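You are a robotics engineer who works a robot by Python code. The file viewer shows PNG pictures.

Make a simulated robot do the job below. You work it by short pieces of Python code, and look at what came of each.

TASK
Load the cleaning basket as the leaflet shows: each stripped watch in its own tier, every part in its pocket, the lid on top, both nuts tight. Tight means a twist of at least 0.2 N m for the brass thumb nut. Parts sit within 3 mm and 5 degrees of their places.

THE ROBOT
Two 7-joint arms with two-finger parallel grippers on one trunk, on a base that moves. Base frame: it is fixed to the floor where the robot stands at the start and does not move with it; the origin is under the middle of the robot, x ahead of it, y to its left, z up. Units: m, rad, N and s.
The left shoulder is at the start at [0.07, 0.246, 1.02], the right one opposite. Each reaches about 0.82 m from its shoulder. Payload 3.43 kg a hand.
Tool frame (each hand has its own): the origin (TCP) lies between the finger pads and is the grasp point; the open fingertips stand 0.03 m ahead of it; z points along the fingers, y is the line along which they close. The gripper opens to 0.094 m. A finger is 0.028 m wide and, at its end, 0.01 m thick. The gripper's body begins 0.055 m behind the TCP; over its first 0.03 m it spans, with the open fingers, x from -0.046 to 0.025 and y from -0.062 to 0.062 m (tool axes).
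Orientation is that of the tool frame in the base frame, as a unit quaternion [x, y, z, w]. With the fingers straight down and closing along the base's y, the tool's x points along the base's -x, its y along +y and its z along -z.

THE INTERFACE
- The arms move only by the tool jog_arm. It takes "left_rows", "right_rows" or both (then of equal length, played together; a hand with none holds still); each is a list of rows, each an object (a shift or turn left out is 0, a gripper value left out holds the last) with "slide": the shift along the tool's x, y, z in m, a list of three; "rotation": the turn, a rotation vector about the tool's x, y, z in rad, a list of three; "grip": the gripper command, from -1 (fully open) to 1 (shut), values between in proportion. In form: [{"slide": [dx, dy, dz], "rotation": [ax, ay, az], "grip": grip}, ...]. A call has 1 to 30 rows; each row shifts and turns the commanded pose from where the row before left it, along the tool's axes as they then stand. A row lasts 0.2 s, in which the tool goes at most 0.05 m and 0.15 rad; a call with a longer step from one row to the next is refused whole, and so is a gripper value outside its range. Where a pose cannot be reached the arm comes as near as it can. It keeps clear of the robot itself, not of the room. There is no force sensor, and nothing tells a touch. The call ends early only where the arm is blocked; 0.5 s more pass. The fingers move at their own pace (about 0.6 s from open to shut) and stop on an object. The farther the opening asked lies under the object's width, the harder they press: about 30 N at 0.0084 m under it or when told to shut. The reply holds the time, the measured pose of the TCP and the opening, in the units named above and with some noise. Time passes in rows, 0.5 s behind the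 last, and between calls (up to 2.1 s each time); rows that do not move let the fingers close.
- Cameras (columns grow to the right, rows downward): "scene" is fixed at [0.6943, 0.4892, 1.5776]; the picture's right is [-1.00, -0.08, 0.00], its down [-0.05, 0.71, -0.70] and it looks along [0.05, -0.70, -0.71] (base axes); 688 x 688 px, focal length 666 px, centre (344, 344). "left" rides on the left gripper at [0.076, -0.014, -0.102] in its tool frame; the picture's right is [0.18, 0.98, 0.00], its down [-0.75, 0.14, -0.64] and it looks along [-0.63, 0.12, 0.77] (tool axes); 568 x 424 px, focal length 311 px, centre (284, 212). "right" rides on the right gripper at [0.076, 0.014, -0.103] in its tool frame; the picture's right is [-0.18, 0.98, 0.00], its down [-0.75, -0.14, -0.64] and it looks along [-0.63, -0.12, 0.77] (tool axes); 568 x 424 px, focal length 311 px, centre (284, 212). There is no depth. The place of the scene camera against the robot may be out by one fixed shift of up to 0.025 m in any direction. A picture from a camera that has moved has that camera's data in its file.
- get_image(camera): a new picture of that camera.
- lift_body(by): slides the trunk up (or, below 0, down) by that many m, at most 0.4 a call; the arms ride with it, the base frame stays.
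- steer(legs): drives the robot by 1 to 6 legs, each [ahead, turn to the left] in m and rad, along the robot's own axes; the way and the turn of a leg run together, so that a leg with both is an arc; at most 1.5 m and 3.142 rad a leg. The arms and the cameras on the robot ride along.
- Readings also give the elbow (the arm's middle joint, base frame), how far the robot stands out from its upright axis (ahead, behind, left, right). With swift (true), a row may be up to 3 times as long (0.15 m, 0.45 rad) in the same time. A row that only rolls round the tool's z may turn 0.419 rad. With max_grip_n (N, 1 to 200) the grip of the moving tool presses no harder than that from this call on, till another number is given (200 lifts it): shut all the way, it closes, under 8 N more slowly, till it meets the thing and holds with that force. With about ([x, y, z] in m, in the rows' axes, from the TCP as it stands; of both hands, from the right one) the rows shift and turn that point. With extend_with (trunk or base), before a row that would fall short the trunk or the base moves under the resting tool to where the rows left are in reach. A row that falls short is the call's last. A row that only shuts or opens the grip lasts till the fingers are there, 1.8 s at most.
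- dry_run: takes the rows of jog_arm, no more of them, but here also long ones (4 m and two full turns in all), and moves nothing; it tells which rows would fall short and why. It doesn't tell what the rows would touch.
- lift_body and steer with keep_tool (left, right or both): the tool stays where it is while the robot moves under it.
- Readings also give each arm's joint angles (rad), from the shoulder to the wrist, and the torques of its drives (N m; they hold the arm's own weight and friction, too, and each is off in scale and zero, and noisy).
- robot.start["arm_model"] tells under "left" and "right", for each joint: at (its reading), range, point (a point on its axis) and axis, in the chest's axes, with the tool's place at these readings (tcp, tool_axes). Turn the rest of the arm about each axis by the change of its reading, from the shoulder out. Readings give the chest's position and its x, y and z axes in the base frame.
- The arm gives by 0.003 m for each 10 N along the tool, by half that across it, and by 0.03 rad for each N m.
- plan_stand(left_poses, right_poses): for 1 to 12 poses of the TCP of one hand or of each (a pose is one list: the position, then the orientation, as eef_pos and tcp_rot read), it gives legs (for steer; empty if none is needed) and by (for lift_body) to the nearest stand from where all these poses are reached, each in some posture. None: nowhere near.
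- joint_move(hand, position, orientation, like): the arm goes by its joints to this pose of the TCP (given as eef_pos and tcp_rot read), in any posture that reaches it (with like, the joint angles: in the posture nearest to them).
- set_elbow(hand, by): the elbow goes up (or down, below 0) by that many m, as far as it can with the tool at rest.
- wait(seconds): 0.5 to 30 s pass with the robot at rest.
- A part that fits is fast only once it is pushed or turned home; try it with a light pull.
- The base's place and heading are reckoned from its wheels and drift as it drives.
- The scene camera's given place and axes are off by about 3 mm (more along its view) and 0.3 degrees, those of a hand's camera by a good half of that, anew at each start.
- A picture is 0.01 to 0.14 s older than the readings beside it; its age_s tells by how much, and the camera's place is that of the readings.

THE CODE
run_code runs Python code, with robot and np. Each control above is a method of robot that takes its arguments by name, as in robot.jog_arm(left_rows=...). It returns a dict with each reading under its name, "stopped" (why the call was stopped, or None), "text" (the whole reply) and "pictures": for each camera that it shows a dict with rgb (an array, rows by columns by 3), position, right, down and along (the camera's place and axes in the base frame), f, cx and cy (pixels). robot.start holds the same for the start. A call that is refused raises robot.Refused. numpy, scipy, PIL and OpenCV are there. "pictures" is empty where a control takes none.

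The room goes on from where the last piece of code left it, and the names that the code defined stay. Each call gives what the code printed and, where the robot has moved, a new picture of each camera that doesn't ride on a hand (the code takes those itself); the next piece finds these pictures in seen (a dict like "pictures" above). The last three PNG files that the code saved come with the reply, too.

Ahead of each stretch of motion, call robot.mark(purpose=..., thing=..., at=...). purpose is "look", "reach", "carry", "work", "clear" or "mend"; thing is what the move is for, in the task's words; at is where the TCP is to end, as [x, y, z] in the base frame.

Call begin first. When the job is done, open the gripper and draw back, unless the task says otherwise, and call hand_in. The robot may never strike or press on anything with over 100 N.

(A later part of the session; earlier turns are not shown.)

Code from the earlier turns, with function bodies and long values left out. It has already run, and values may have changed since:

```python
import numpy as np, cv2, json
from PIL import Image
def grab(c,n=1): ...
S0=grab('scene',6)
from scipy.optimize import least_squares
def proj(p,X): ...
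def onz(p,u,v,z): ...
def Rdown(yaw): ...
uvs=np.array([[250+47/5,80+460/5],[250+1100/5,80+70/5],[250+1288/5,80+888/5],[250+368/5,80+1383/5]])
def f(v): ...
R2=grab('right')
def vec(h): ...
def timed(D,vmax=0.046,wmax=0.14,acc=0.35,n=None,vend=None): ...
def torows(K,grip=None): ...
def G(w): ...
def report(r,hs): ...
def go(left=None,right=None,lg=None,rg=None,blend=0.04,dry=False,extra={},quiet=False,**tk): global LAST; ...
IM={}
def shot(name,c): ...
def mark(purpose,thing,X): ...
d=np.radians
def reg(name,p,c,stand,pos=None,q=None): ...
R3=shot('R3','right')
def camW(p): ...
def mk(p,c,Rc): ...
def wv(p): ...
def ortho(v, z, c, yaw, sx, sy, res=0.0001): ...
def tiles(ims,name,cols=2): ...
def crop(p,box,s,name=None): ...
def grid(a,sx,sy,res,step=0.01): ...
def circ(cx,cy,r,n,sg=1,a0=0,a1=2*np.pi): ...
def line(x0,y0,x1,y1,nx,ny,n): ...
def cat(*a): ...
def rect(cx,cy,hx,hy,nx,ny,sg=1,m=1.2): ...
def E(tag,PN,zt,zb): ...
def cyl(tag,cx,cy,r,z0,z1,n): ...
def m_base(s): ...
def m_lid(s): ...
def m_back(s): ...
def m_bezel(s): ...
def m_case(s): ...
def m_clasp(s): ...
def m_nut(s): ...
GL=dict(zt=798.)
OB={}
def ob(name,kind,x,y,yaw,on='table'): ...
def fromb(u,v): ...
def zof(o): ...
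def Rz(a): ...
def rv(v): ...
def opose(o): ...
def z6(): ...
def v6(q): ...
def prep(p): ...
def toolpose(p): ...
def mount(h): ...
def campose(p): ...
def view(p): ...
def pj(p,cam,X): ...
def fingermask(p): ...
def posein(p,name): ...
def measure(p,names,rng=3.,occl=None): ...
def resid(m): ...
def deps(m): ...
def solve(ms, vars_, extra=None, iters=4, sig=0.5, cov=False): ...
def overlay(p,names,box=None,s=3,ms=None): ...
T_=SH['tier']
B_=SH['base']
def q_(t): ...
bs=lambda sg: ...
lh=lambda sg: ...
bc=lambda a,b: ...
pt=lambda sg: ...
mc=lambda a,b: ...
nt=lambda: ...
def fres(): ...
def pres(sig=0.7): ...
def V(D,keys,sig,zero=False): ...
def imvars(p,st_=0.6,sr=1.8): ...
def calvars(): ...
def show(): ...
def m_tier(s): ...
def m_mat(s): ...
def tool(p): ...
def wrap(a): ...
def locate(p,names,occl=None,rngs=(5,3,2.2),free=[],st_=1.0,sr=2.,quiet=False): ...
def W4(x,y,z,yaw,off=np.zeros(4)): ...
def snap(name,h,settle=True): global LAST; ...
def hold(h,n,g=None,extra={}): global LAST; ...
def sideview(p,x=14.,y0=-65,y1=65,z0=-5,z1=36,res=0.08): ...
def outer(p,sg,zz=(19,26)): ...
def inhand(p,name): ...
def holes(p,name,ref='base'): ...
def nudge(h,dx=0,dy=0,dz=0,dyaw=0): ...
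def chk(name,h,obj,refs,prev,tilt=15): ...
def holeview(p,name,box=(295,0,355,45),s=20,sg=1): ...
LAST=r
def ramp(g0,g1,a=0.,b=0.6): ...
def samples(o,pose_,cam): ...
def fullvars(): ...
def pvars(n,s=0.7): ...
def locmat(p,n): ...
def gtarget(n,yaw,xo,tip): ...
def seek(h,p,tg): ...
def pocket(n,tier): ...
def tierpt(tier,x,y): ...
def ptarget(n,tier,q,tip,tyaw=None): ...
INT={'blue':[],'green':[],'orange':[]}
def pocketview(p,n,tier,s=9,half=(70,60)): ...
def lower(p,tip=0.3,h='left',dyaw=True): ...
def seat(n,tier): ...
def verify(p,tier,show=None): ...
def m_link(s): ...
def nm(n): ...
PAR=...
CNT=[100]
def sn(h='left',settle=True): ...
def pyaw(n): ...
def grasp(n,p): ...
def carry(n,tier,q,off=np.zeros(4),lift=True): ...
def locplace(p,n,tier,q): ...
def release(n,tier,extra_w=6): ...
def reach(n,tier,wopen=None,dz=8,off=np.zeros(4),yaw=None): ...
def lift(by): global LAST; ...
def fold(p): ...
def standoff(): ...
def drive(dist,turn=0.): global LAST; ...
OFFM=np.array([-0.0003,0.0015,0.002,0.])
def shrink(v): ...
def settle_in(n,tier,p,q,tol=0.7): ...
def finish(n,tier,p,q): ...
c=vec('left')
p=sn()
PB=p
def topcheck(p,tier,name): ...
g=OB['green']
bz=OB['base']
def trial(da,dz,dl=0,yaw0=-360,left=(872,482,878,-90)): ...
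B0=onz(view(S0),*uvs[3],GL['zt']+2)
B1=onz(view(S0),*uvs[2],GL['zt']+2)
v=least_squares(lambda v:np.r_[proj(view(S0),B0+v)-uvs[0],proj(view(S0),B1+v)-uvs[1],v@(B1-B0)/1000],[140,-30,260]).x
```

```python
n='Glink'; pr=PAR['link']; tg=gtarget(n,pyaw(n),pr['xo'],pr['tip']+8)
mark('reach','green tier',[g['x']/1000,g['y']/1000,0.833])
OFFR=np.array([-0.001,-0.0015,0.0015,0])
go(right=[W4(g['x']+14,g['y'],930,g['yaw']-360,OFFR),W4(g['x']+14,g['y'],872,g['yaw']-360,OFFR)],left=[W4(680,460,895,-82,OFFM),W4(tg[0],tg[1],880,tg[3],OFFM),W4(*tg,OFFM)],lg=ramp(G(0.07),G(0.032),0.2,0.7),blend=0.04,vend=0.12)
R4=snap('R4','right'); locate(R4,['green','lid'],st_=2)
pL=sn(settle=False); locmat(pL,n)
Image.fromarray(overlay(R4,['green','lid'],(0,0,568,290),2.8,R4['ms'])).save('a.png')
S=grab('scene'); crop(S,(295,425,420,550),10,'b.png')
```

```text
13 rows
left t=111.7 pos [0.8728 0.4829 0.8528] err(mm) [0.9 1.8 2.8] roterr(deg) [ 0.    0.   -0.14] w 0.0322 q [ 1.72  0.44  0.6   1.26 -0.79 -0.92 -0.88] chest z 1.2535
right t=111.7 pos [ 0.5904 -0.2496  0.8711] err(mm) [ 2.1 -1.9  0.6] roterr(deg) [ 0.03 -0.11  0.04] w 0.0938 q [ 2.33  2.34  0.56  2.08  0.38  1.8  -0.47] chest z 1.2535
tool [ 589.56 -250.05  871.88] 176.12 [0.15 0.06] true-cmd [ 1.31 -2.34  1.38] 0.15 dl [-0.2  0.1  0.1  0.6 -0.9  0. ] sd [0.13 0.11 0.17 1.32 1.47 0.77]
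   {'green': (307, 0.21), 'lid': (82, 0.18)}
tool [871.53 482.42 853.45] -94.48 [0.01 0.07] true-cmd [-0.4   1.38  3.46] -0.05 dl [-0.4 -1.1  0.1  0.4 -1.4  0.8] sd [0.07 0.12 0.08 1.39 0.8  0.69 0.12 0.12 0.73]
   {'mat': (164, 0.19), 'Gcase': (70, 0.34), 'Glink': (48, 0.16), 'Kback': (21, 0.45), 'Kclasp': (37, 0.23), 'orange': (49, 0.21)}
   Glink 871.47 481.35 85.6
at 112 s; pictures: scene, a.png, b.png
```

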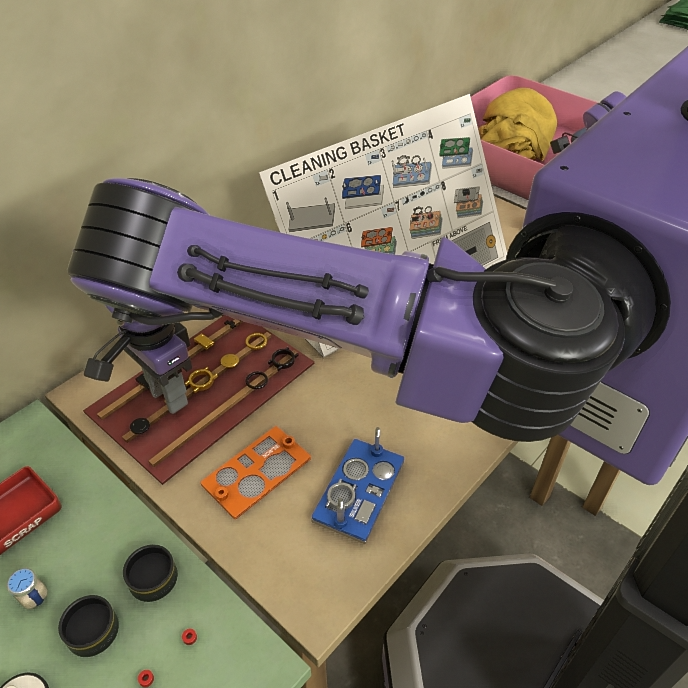

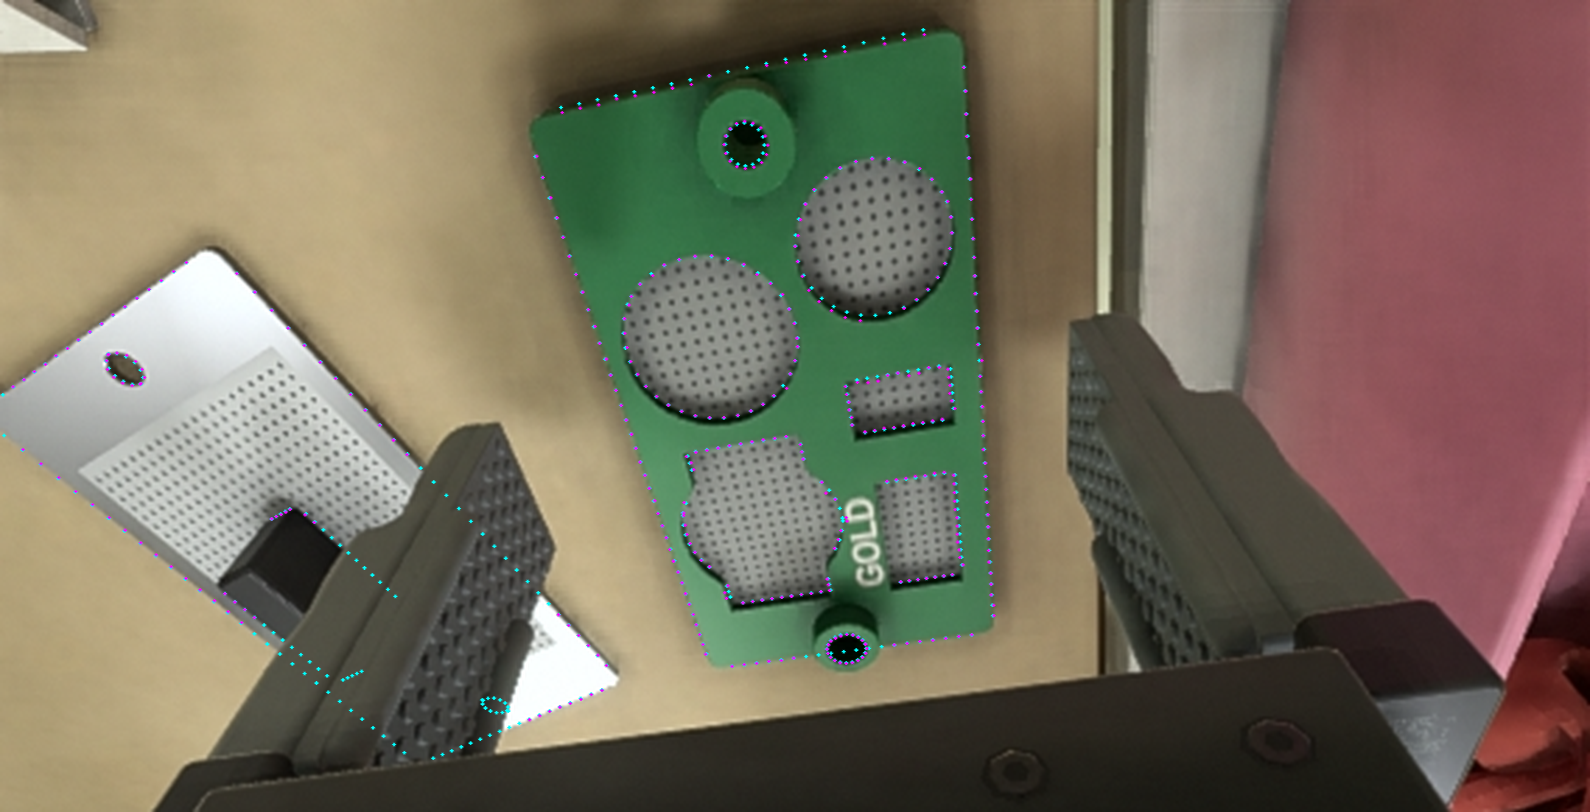

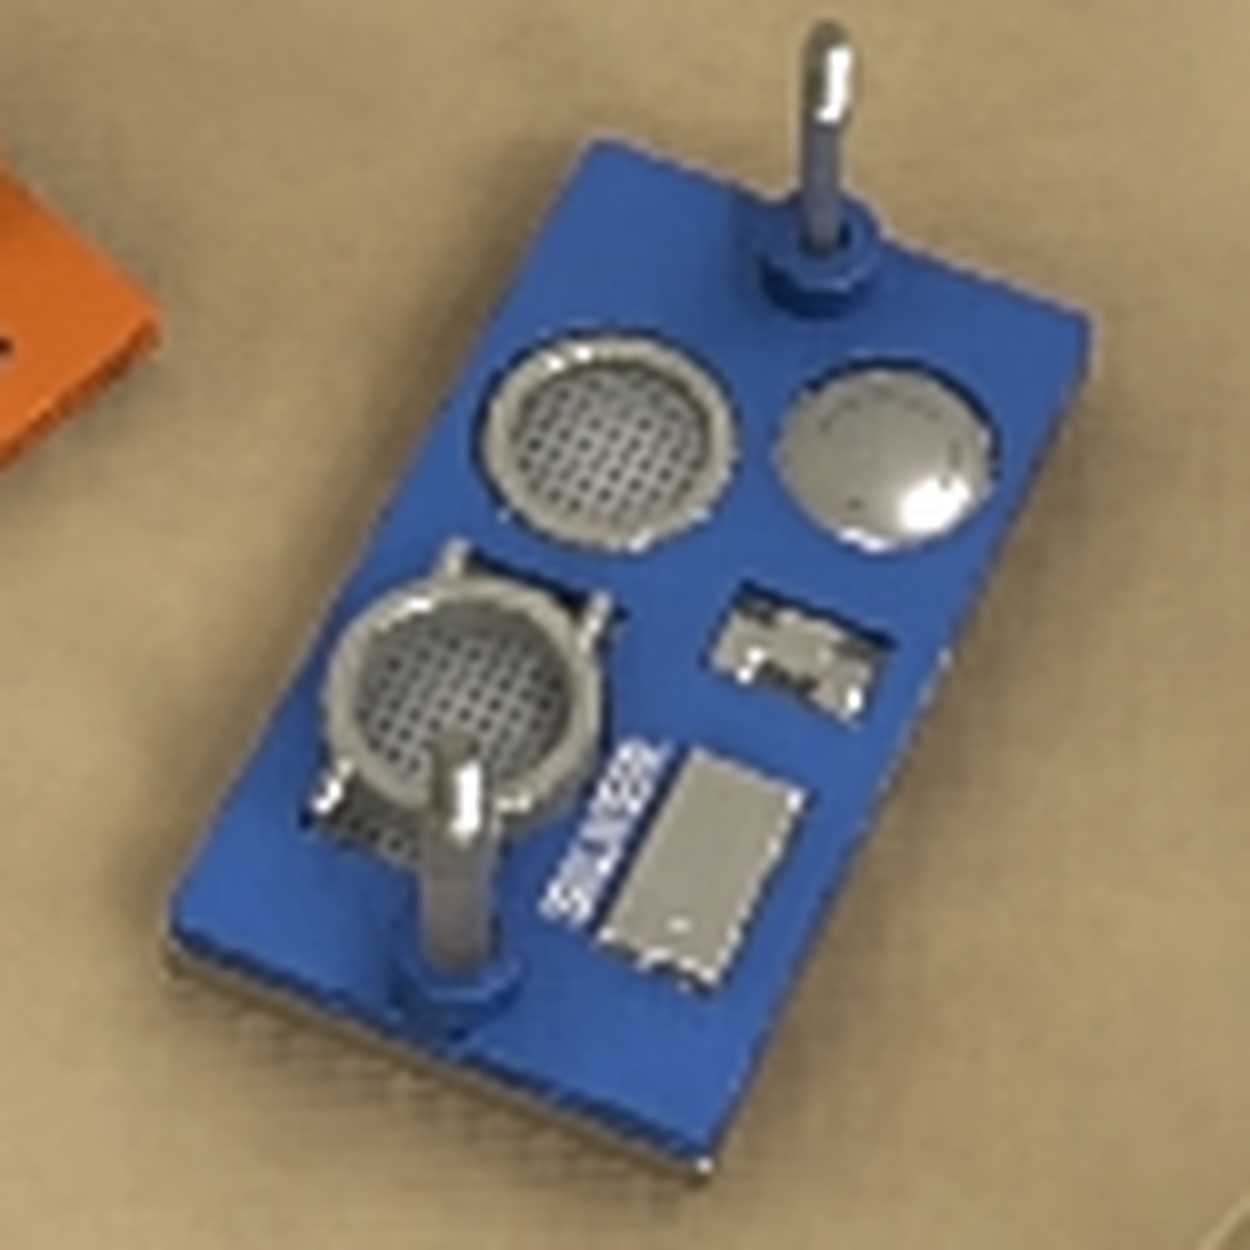

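```python
tg=np.array([g['x'],g['y'],832.8,g['yaw']-360])
e=seek('right',R4,tg); go(right=[[e[0],e[1],e[2]+0.012,e[3]],e],blend=0.01,vend=0.1)
R5=snap('R5','right'); locate(R5,['green','lid'],st_=2)
t,yw,_=tool(R5); print(t-tg[:3])
if abs(t[2]-tg[2])<1.0 and abs(t[1]-tg[1])<2.5:
    hold('right',1,1.,dict(max_grip_n=20))
    R6=snap('R6','right',False); locate(R6,['green','lid'],st_=2,free=V(g,['x','y'],1.5)+V(g,['yaw'],1)); HG=inhand(R6,'green'); print(HG)
    Image.fromarray(overlay(R6,['green'],(100,0,480,280),4,R6['ms'])).save('a.png')
```

```text
5 rows
right t=113.7 pos [ 0.5744 -0.2483  0.8314] err(mm) [ 2.5 -1.4 -0. ] roterr(deg) [ 0.03 -0.11  0.2 ] w 0.0938 q [ 2.27  2.32  0.48  2.02  0.44  1.6  -0.37] chest z 1.2537
tool [ 573.57 -249.24  831.18] 176.13 [ 0.12 -0.03] true-cmd [ 1.62 -2.37 -0.24] 0.32 dl [-0.3 -0.7  0.2 -1.7  0.4 -1. ] sd [0.08 0.06 0.13 1.21 1.52 0.98]
   {'green': (258, 0.31), 'lid': (38, 0.17)}
[ 0.3124 -0.0265 -1.6174]
at 114 s; pictures: scene
```

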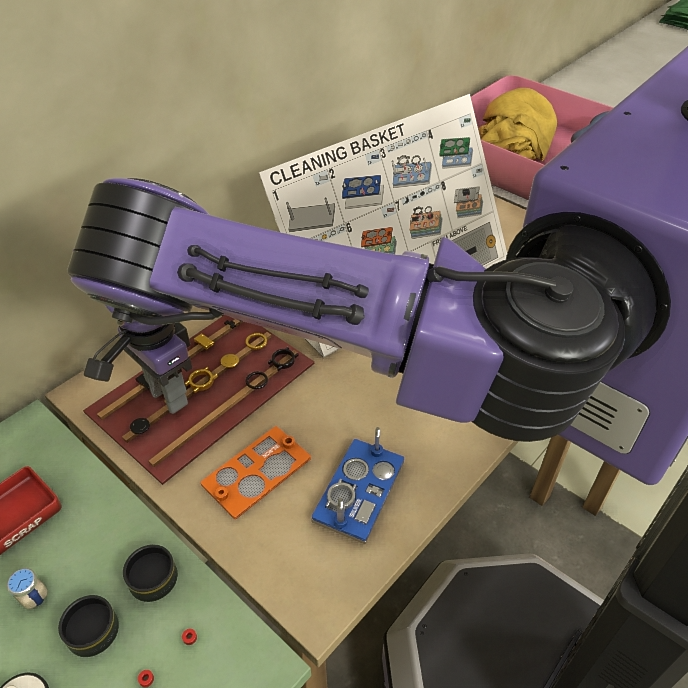

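```python
go(right=[nudge('right',0,0,1.0)],rg=G(0.086),acc=0.05)
hold('right',1,1.,dict(max_grip_n=20))
R6=snap('R6','right',False); locate(R6,['green','lid'],st_=2,free=V(g,['x','y'],1.5)+V(g,['yaw'],1)); HG=inhand(R6,'green'); print(HG)
Image.fromarray(overlay(R6,['green'],(100,0,480,280),4,R6['ms'])).save('a.png')
# posts in the last left picture
tb,Rb=opose(OB['base']); print(pj(PB,campose(PB),Rb@[T_['hx'],0,B_['h']]+tb)); 
tiles([overlay(PB,['base'],(215,20,275,80),12),overlay(PB,['base'],(200,200,260,260),12)],'b.png')
```

```text
2 rows
right t=115.1 pos [ 0.5737 -0.2498  0.8322] err(mm) [ 1.7 -3.  -0.2] roterr(deg) [-0.08 -0.14  0.2 ] w 0.0861 q [ 2.26  2.32  0.49  2.03  0.44  1.6  -0.37] chest z 1.2537
right t=115.9 pos [ 0.5738 -0.25    0.8327] err(mm) [ 1.8 -3.1  0.3] roterr(deg) [-0.08 -0.14  0.2 ] w 0.0759 q [ 2.26  2.32  0.49  2.03  0.44  1.61 -0.37] chest z 1.2537
tool [ 572.67 -249.42  833.36] 175.99 [0.13 0.05] true-cmd [ 0.72 -2.55  0.94] 0.17 dl [ 0.3  0.3  0.5  1.1 -0.1 -0.4] sd [0.32 0.26 0.15 1.6  1.55 1.81 0.32 0.22 0.13]
   {'green': (240, 0.23), 'lid': (49, 0.18)}
{'x': np.float64(0.6025096795185801), 'y': np.float64(-0.05219509988359388), 'z': np.float64(32.93915039607785), 'yaw': 179.95885054453507, 'rx': 0.0, 'ry': 0.0}
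[238.9485  64.5554]
at 116 s; pictures: scene, a.png, b.png
```

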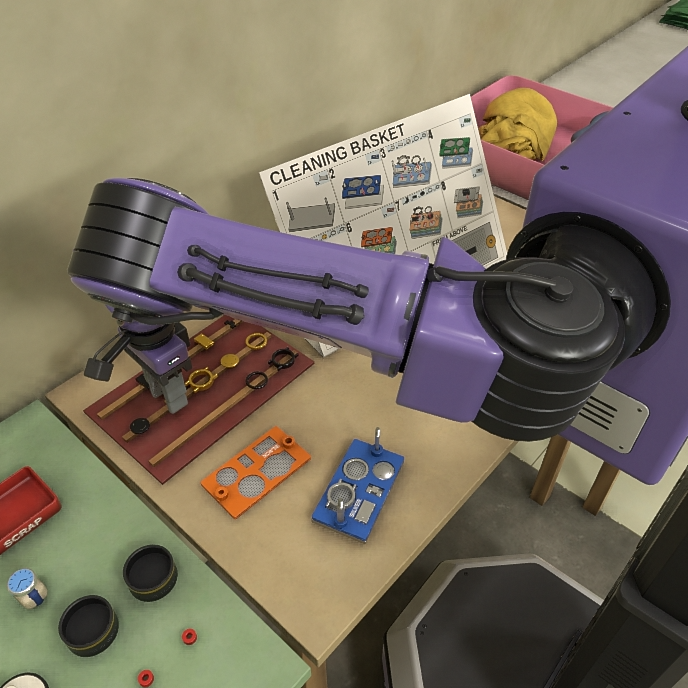

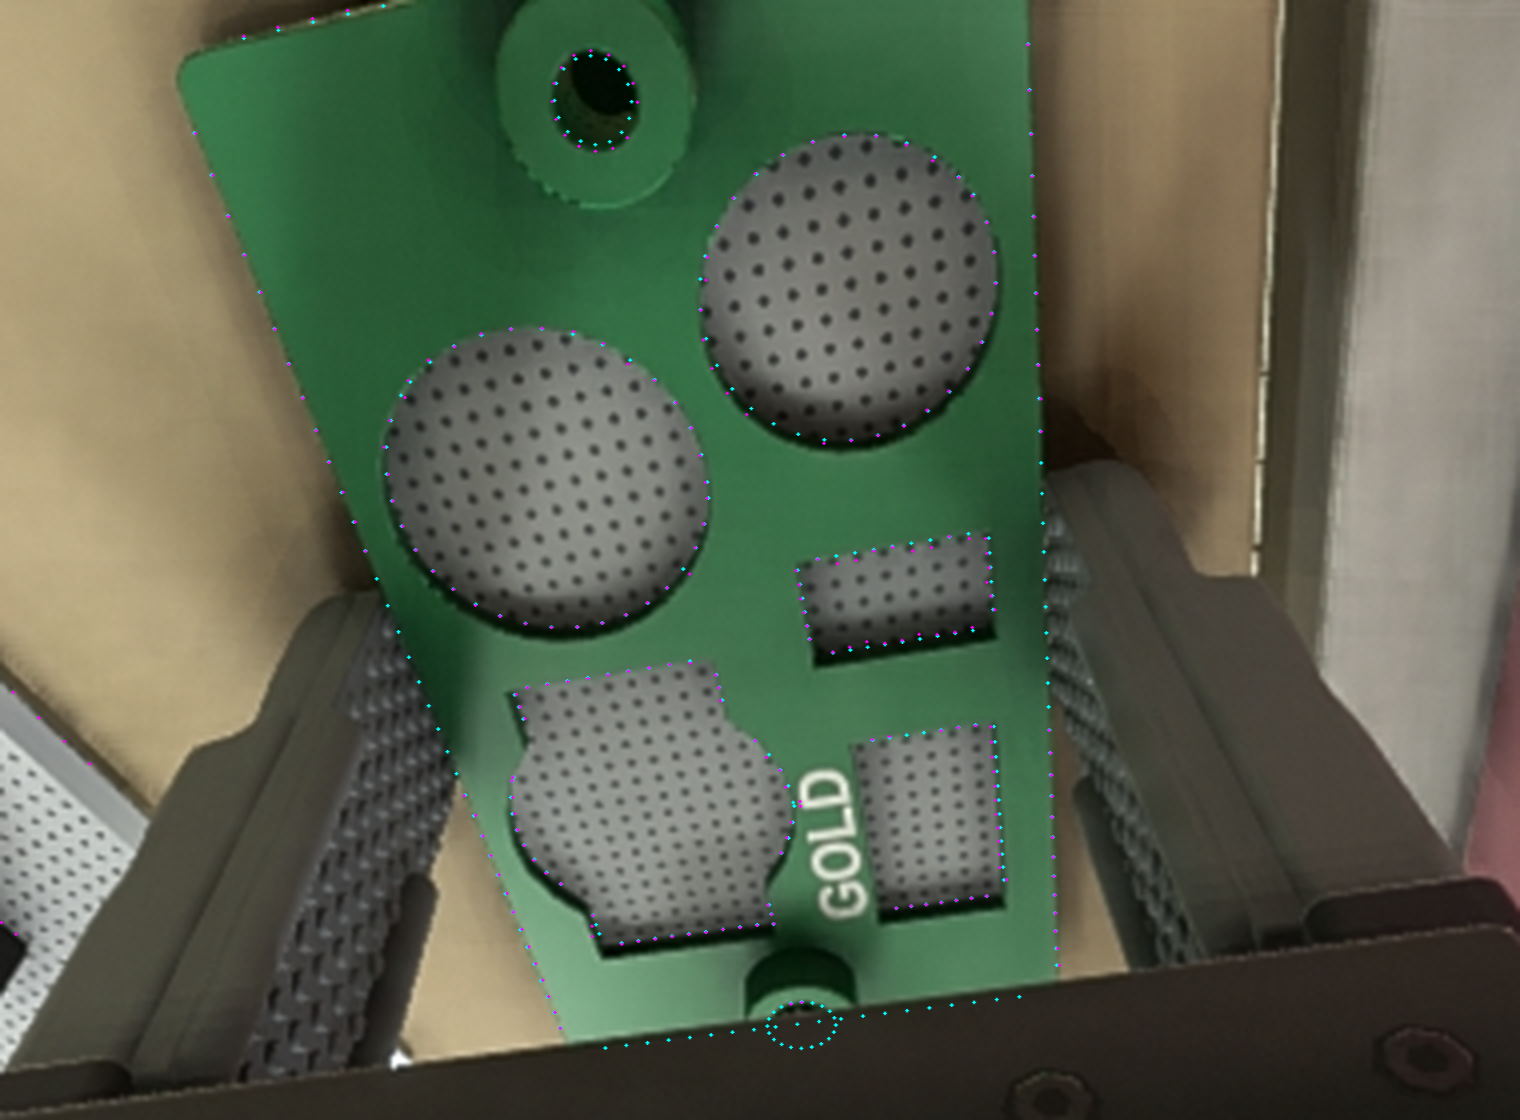

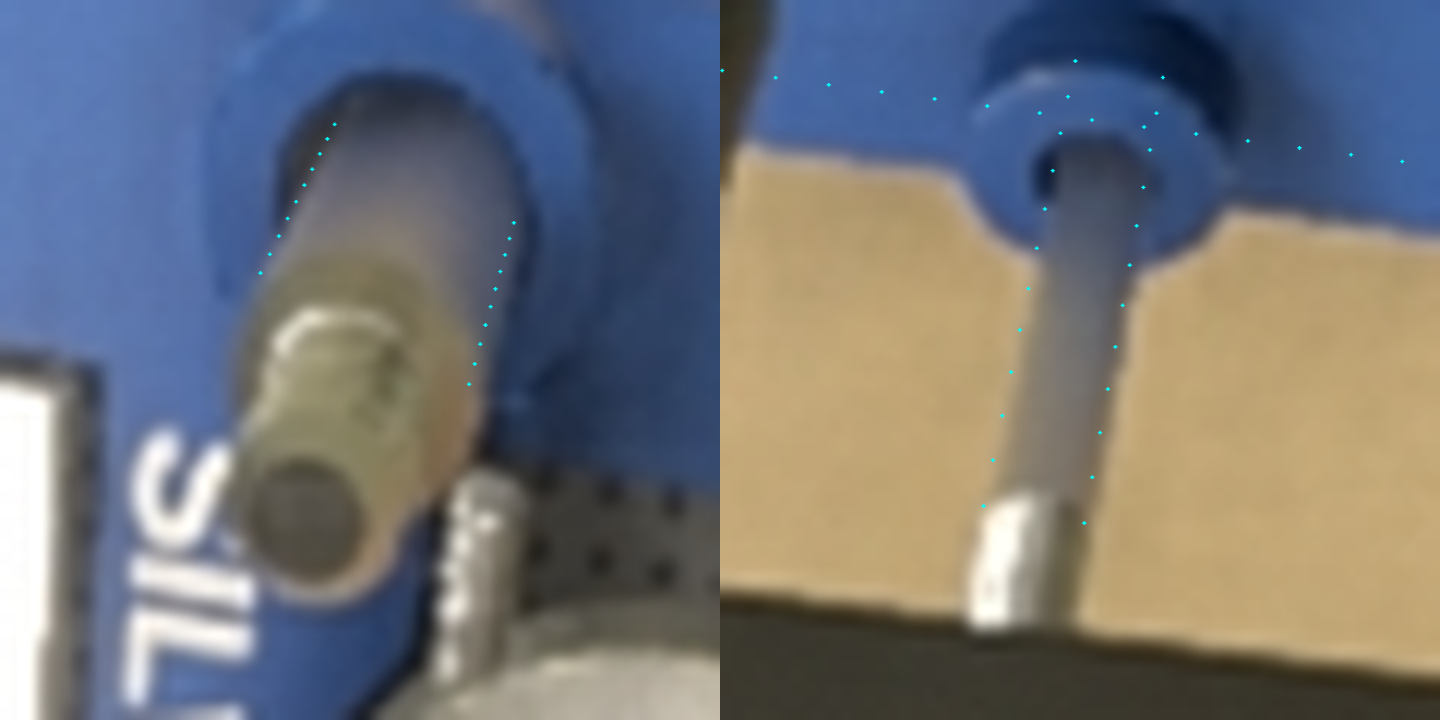

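```python
import copy
obs=[('L3',1,170+346/6,318/6),('L3',-1,170+280/6,1329/6),('L9',1,295+507/20,228/20),('L8',1,295+413/20,275/20),('L13',1,100+755/3.4,57/3.4),('L13',-1,100+569/3.4,851/3.4),('P4',1,100+1120/3.6,234/3.6),('L11',1,100+826/3.4,184/3.4)]
IM['PB']=PB; obs.append(('PB',1,240.25,63.1))
bl=dict(OB['blue'])
for k in('L8','L9','L11'):
    p_=IM[k]; p_['dl']=z6(); locate(p_,['orange'],occl=['orange','blue'],quiet=True)
for k in('L13','P4','PB'):
    p_=IM[k]; locate(p_,['orange','blue'],occl=['orange','blue','base'],free=V(OB['blue'],['x','y'],.7)+V(OB['blue'],['yaw'],.4),quiet=True,st_=1.2); print(k,OB['blue']); OB['blue'].update(bl)
def tres():
    t,R=opose(OB['base']); return np.concatenate([(pj(IM[k],campose(IM[k]),R@[s*T_['hx'],0,B_['h']]+t)-[u,v])/0.7 for k,s,u,v in obs])
msb=measure(PB,['base'],2.5); 
for m in msb:
    k=m['tags']=='pS'
    for key in('idx','top','m','nn','w','tags'): m[key]=m[key][k]
solve(msb,V(OB['base'],['x','y','yaw'],2)+V(B_,['h'],2),tres,sig=1.5); print(OB['base'],B_['h'],(tres()*.7).round(1))
bz=OB['base']; hz=GL['zt']+B_['h']+HG['z']
mark('carry','green tier',[bz['x']/1000,bz['y']/1000,0.857])
OFFR=np.array([0.001,-0.0025,0.001,0.003])
c=vec('right'); o_=Rdown(d(bz['yaw']))@[HG['x'],0,0]
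wps=[[c[0],c[1],0.882],W4(612,0,886,135-360),W4(590,250,916,bz['yaw']-360),W4(bz['x']-o_[0],bz['y']-o_[1],916,bz['yaw']-360,OFFR),W4(bz['x']-o_[0],bz['y']-o_[1],hz+7,bz['yaw']-360,OFFR)]
r=go(right=wps,blend=[0.035,0.12,0.08,0.02],vend=0.12,dry=True)
```

```text
L13 {'kind': 'tier', 'x': 568.1798875096637, 'y': 413.7106283098556, 'yaw': 105.66269180326186, 'on': 'stack', 'dz': 9.846059797264562}
P4 {'kind': 'tier', 'x': 568.0903569681878, 'y': 413.73840611862613, 'yaw': 105.54773818012744, 'on': 'stack', 'dz': 9.846059797264562}
PB {'kind': 'tier', 'x': 568.0844188479355, 'y': 413.26219028561883, 'yaw': 105.61421977910484, 'on': 'stack', 'dz': 9.846059797264562}
{'kind': 'base', 'x': 568.6904688080234, 'y': 413.34490047659085, 'yaw': 105.54767659273011, 'on': 'table'} 68.20259870591133 [ 0.4 -0.1  0.3 -0.3 -0.3  0.2  0.1 -0.4 -0.4  0.4  0.   1.2 -0.3 -0.4  0.1 -0.2  0.7  0.2]
21 rows: every row is in reach
at 116 s; pictures: scene
```

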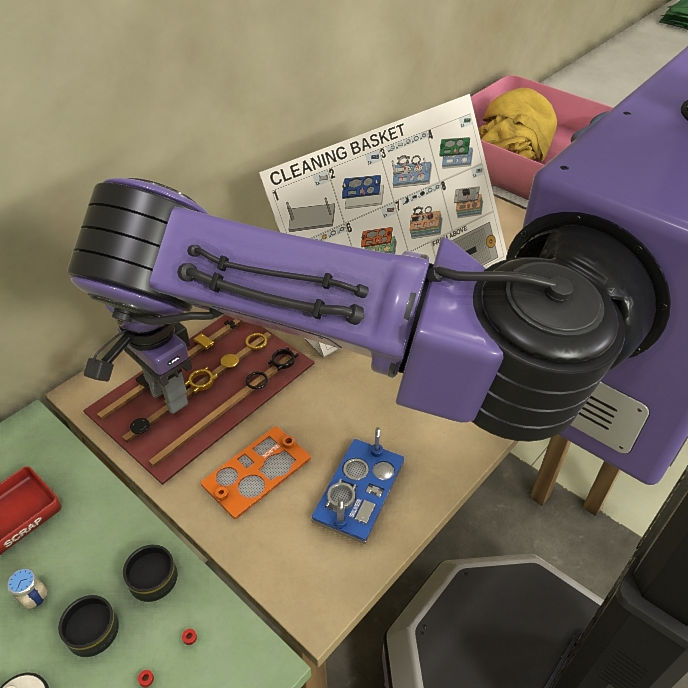

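```python
go(right=wps,blend=[0.035,0.12,0.08,0.02],vend=0.12)
R7,q=chk('R7','right','green',['orange'],HG); print(holes(R7,'green'))
Image.fromarray(overlay(R7,['green','orange'],(0,0,480,290),3.3,R7['ms'])).save('a.png')
Image.fromarray(holeview(R7,'green',(222,0,276,48),20,-1)).save('b.png')
```

```text
21 rows
right t=122.4 pos [0.5682 0.414  0.9071] err(mm) [ 0.7 -2.5 -0.5] roterr(deg) [ 0.07 -0.15  0.04] w 0.0759 q [ 1.04 -0.24  1.46  1.52  0.44  1.91  2.47] chest z 1.2532
tool [567.23 414.07 907.25] 105.58 [0.16 0.07] true-cmd [-0.3  -2.36 -0.31] 0.21 dl [ 0.6  0.   0.  -0.8 -0.   0.4] sd [0.28 0.3  0.48 1.59 1.73 1.33 0.1  0.05 0.16 0.07 4.39 2.7 ]
   {'green': (241, 0.19), 'orange': (240, 0.13)}
{'x': 0.59, 'y': 0.06, 'z': 32.97, 'yaw': 180.01, 'rx': -0.45, 'ry': -5.47}
[[-1.3184  0.1637  6.0002]
 [-1.2214  0.1928  5.3006]]
at 123 s; pictures: scene, a.png, b.png
```

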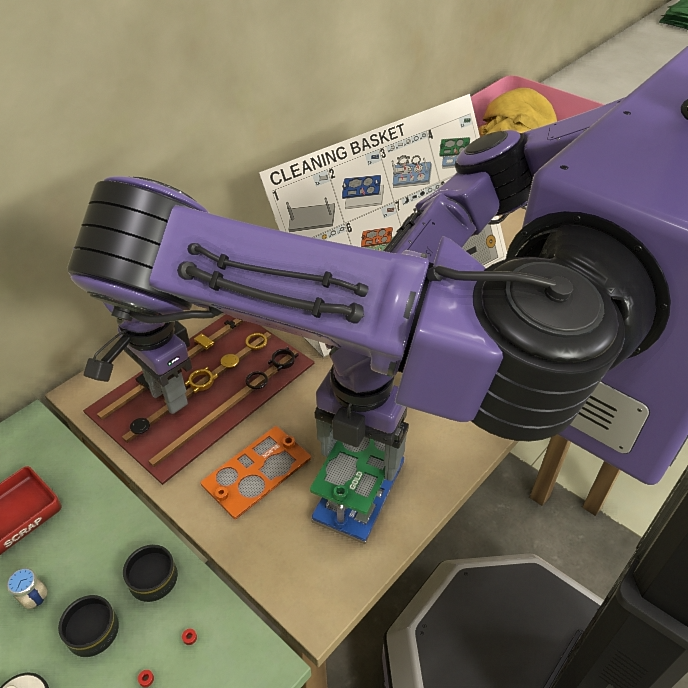

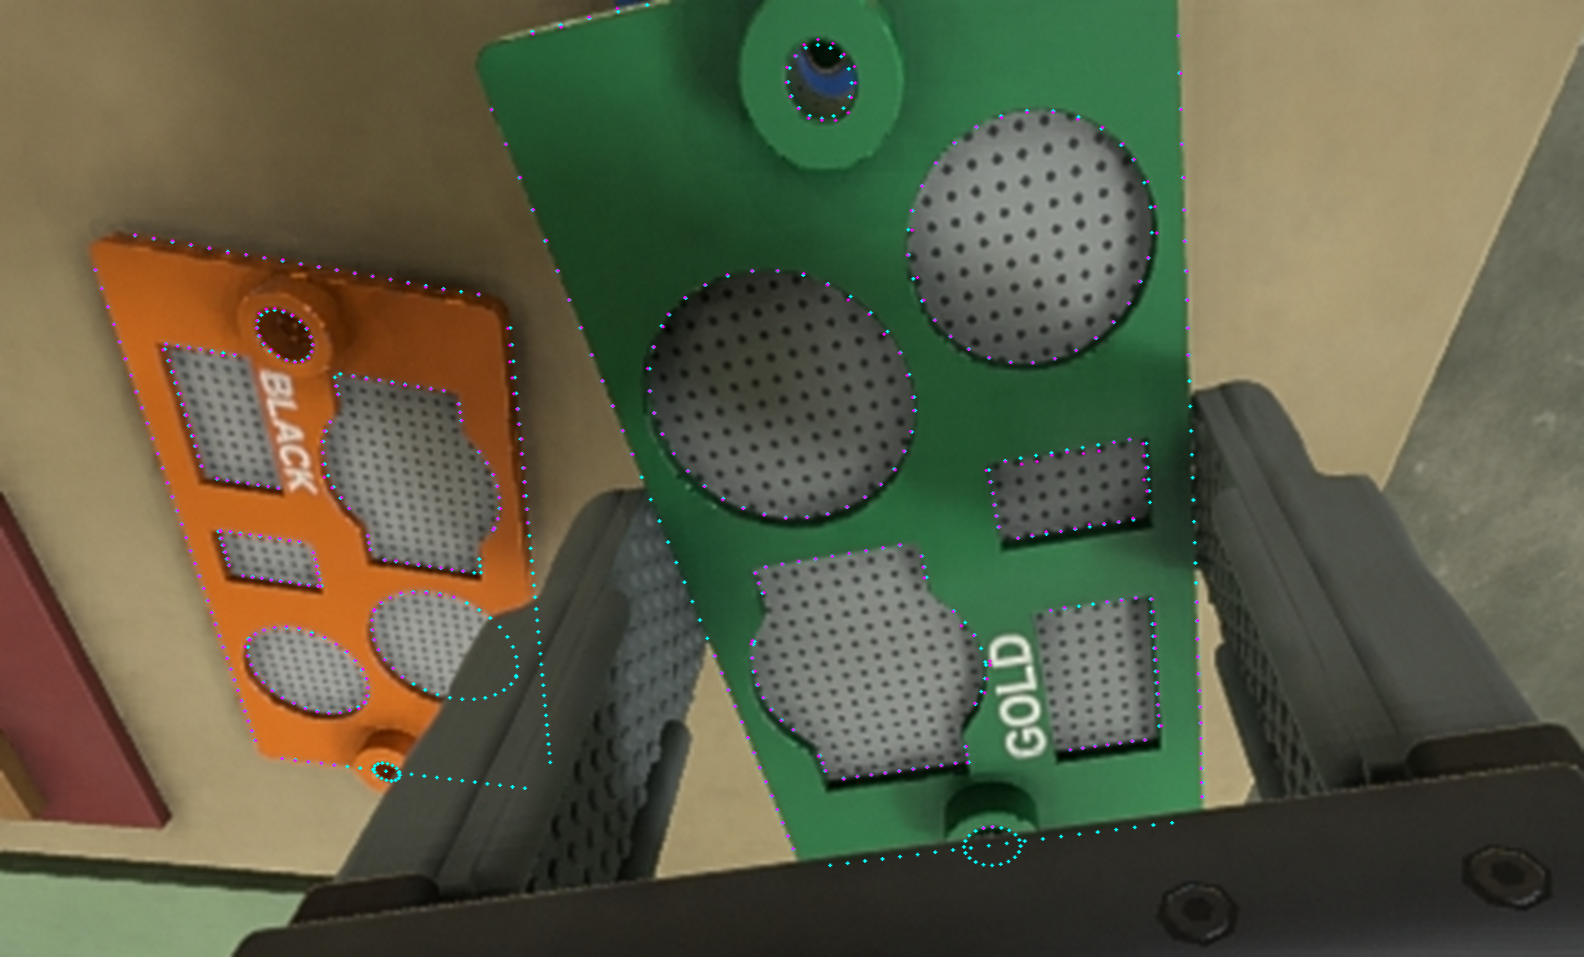

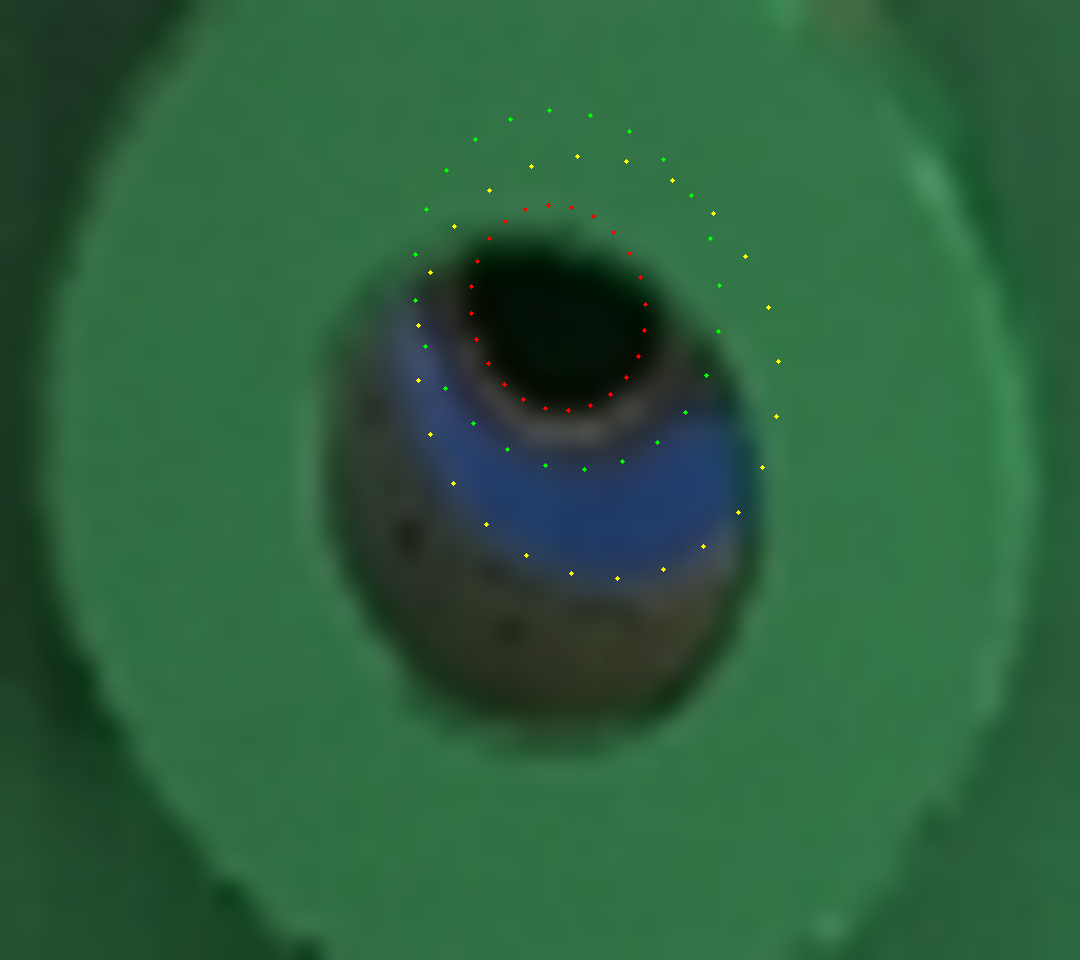

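```python
def align(h,p,name,q,refs,gap=1.5):
    H=holes(p,name); e=H.mean(0); ax=opose(OB['base'])[1][:,1]; dyaw=np.degrees((H[0]-H[1])@ax/(2*T_['hx']))
    go(**{h:[nudge(h,-e[0]*.9,-e[1]*.9,gap-e[2],-dyaw)]},acc=0.05)
    CNT[0]+=1; p,q=chk(f'I{CNT[0]}',h,name,refs,q); H=holes(p,name); print(H); return p,q,H
p,q,H=align('right',R7,'green',q,['orange'])
Image.fromarray(holeview(p,'green',(222,0,276,48),14,-1)).save('b.png')
if np.abs(H[:,:2]).max()<0.85:
    e=H.mean(0); go(right=[nudge('right',-e[0]*.5,-e[1]*.5,-1.5),nudge('right',-e[0]*.5,-e[1]*.5,-20)],vmax=0.004,acc=0.5,blend=0.0005)
    p,q=chk('R9','right','green',['orange'],q,40); print(holes(p,'green'))
    Image.fromarray(overlay(p,['green','orange'],(0,0,480,290),3.3)).save('a.png')
```

```text
3 rows
right t=123.8 pos [0.5679 0.4144 0.9026] err(mm) [-0.8 -1.9 -0.8] roterr(deg) [-0.04 -0.11  0.09] w 0.0759 q [ 1.04 -0.24  1.46  1.5   0.44  1.9   2.47] chest z 1.2532
tool [567.57 414.7  903.29] 105.54 [0.16 0.02] true-cmd [-1.1  -1.56 -0.13] 0.21 dl [ 0.7  0.2  0.5 -0.5 -0.5  0.5] sd [0.26 0.29 0.48 1.58 1.72 1.31 0.1  0.05 0.16 0.07 4.39 2.7 ]
   {'green': (241, 0.2), 'orange': (242, 0.13)}
{'x': 0.58, 'y': 0.06, 'z': 32.98, 'yaw': 180.02, 'rx': -0.24, 'ry': -5.45}
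[[-0.9291  0.7929  1.9797]
 [-0.9162  0.7981  1.3844]]
at 124 s; pictures: scene, b.png
```

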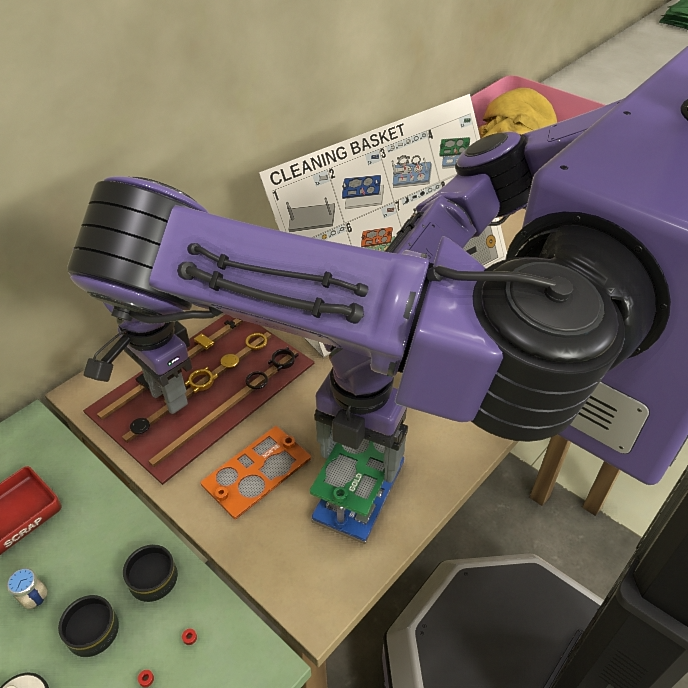

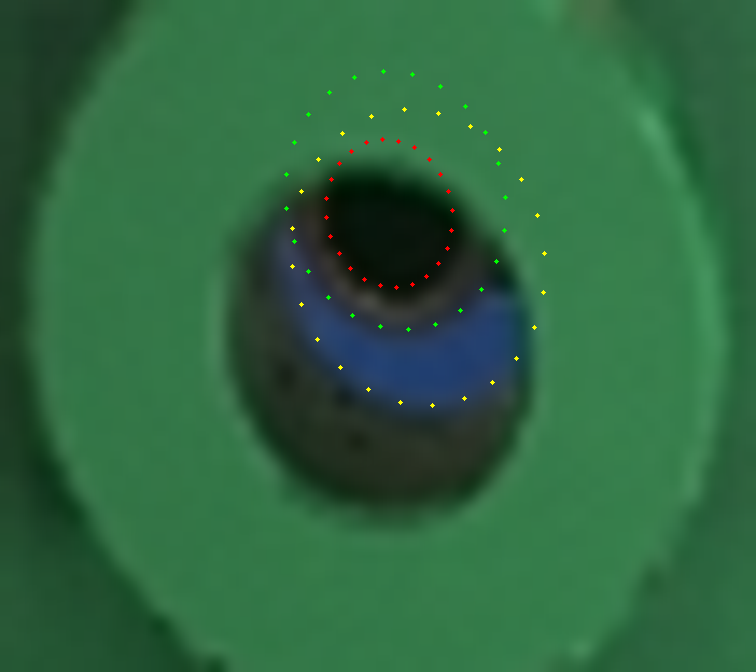

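```python
go(right=[nudge('right',0.9,-0.8,-1.0),nudge('right',0.9,-0.8,-20)],vmax=0.004,acc=0.2,vend=0.5,blend=0.0005)
p,q=chk('R9','right','green',['orange'],q,40); print(holes(p,'green'))
Image.fromarray(overlay(p,['green','orange'],(0,0,480,290),3.3)).save('a.png')
```

```text
9 rows
right t=126.2 pos [0.5683 0.4104 0.8845] err(mm) [-1.3 -5.   1.1] roterr(deg) [ 0.11 -0.04  0.19] w 0.0759 q [ 1.   -0.23  1.44  1.48  0.43  1.86  2.47] chest z 1.2532
tool [568.38 413.23 884.37] 105.6 [0.04 0.1 ] true-cmd [-1.19 -2.23  0.95] 0.28 dl [ 1.   0.8 -0.3 -0.4  0.1  0.1] sd [0.26 0.28 0.46 1.53 1.7  1.3  0.09 0.05 0.16 0.07 4.42 2.72]
   {'green': (240, 0.17), 'orange': (232, 0.13)}
{'x': 0.59, 'y': 0.07, 'z': 32.97, 'yaw': 179.99, 'rx': 0.79, 'ry': -5.21}
[[ -0.2407  -0.655  -16.8454]
 [ -0.152   -0.6276 -17.6292]]
at 127 s; pictures: scene, a.png
```

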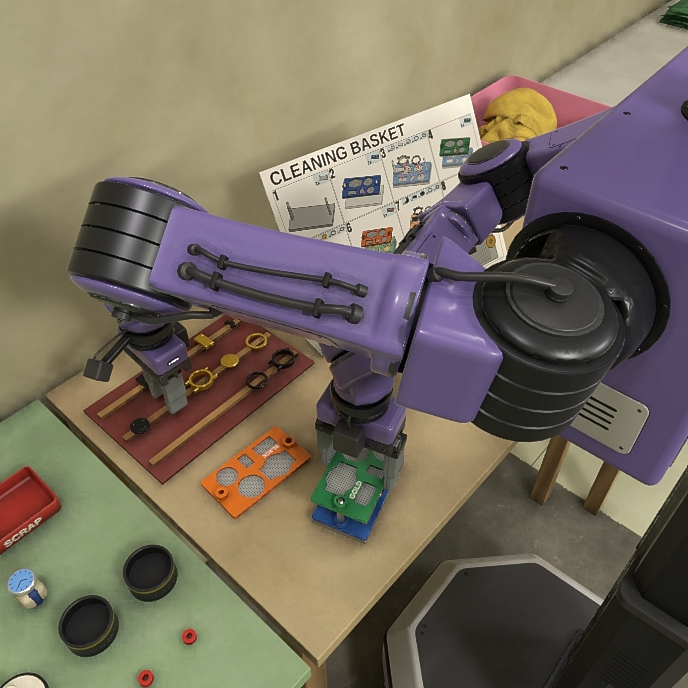

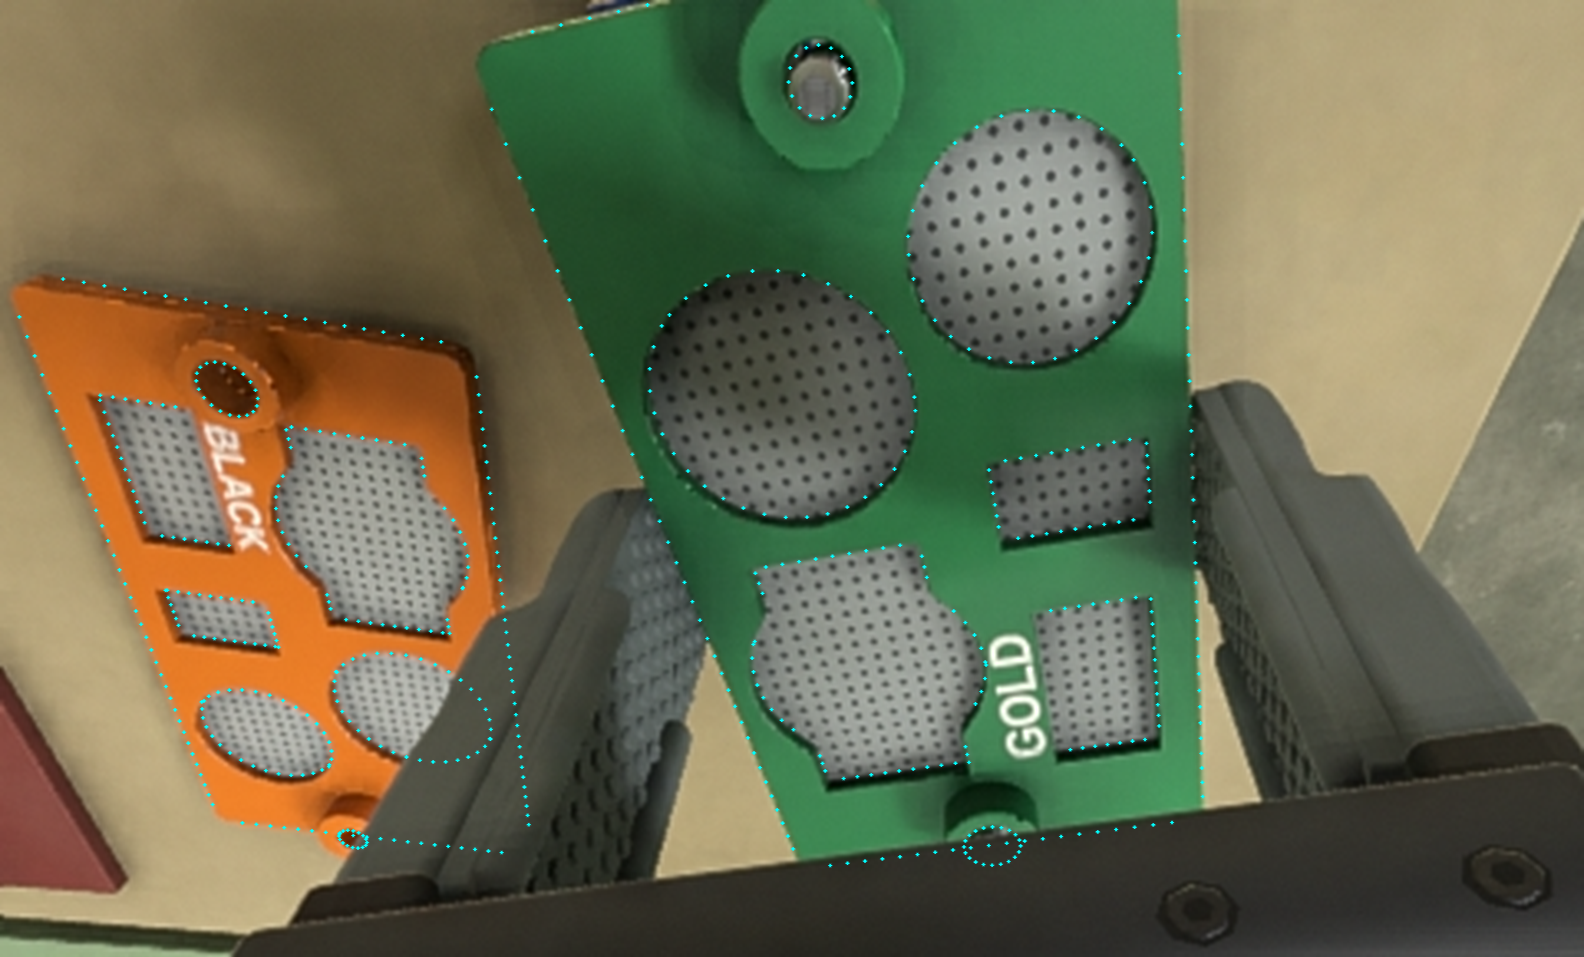

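```python
go(right=[nudge('right',0.2,0.5,-1.5),nudge('right',0.2,0.5,-27.6)],vmax=0.006,acc=0.3,vend=0.15,blend=0.0005)
p,q=chk('R10','right','green',['orange'],q,40); print(holes(p,'green'),posein(p,'green')[0],LAST['right_joint torques'],IM['R9']['read']['right_joint torques'])
Image.fromarray(overlay(p,['green','orange'],(0,0,480,290),3.3)).save('a.png')
S=grab('scene'); crop(S,(295,425,420,550),10,'b.png')
```

```text
10 rows
right t=129.0 pos [0.57   0.4135 0.8586] err(mm) [ 0.2 -2.4  2.8] roterr(deg) [-0.04 -0.11  0.09] w 0.0759 q [ 0.95 -0.24  1.41  1.42  0.41  1.8   2.47] chest z 1.2539
tool [568.99 414.   857.99] 105.54 [ 0.09 -0.12] true-cmd [-0.78 -1.97  2.18] 0.22 dl [ 0.3  0.2 -0.4 -1.2  0.3  0.6] sd [0.24 0.27 0.43 1.53 1.68 1.29 0.1  0.05 0.17 0.07 4.6  3.15]
   {'green': (238, 0.19), 'orange': (217, 0.15)}
{'x': 0.52, 'y': 0.06, 'z': 33.06, 'yaw': 179.99, 'rx': 3.15, 'ry': -5.71}
[[  0.4497   0.0673 -43.5074]
 [  0.4214   0.0601 -43.8844]] [569.126  413.4086 824.9335] [15.46, -8.91, 4.78, 2.56, -0.08, -0.07, 0.07] [16.15, -5.73, 4.75, 1.89, -0.13, 0.23, 0.08]
at 130 s; pictures: scene, a.png, b.png
```

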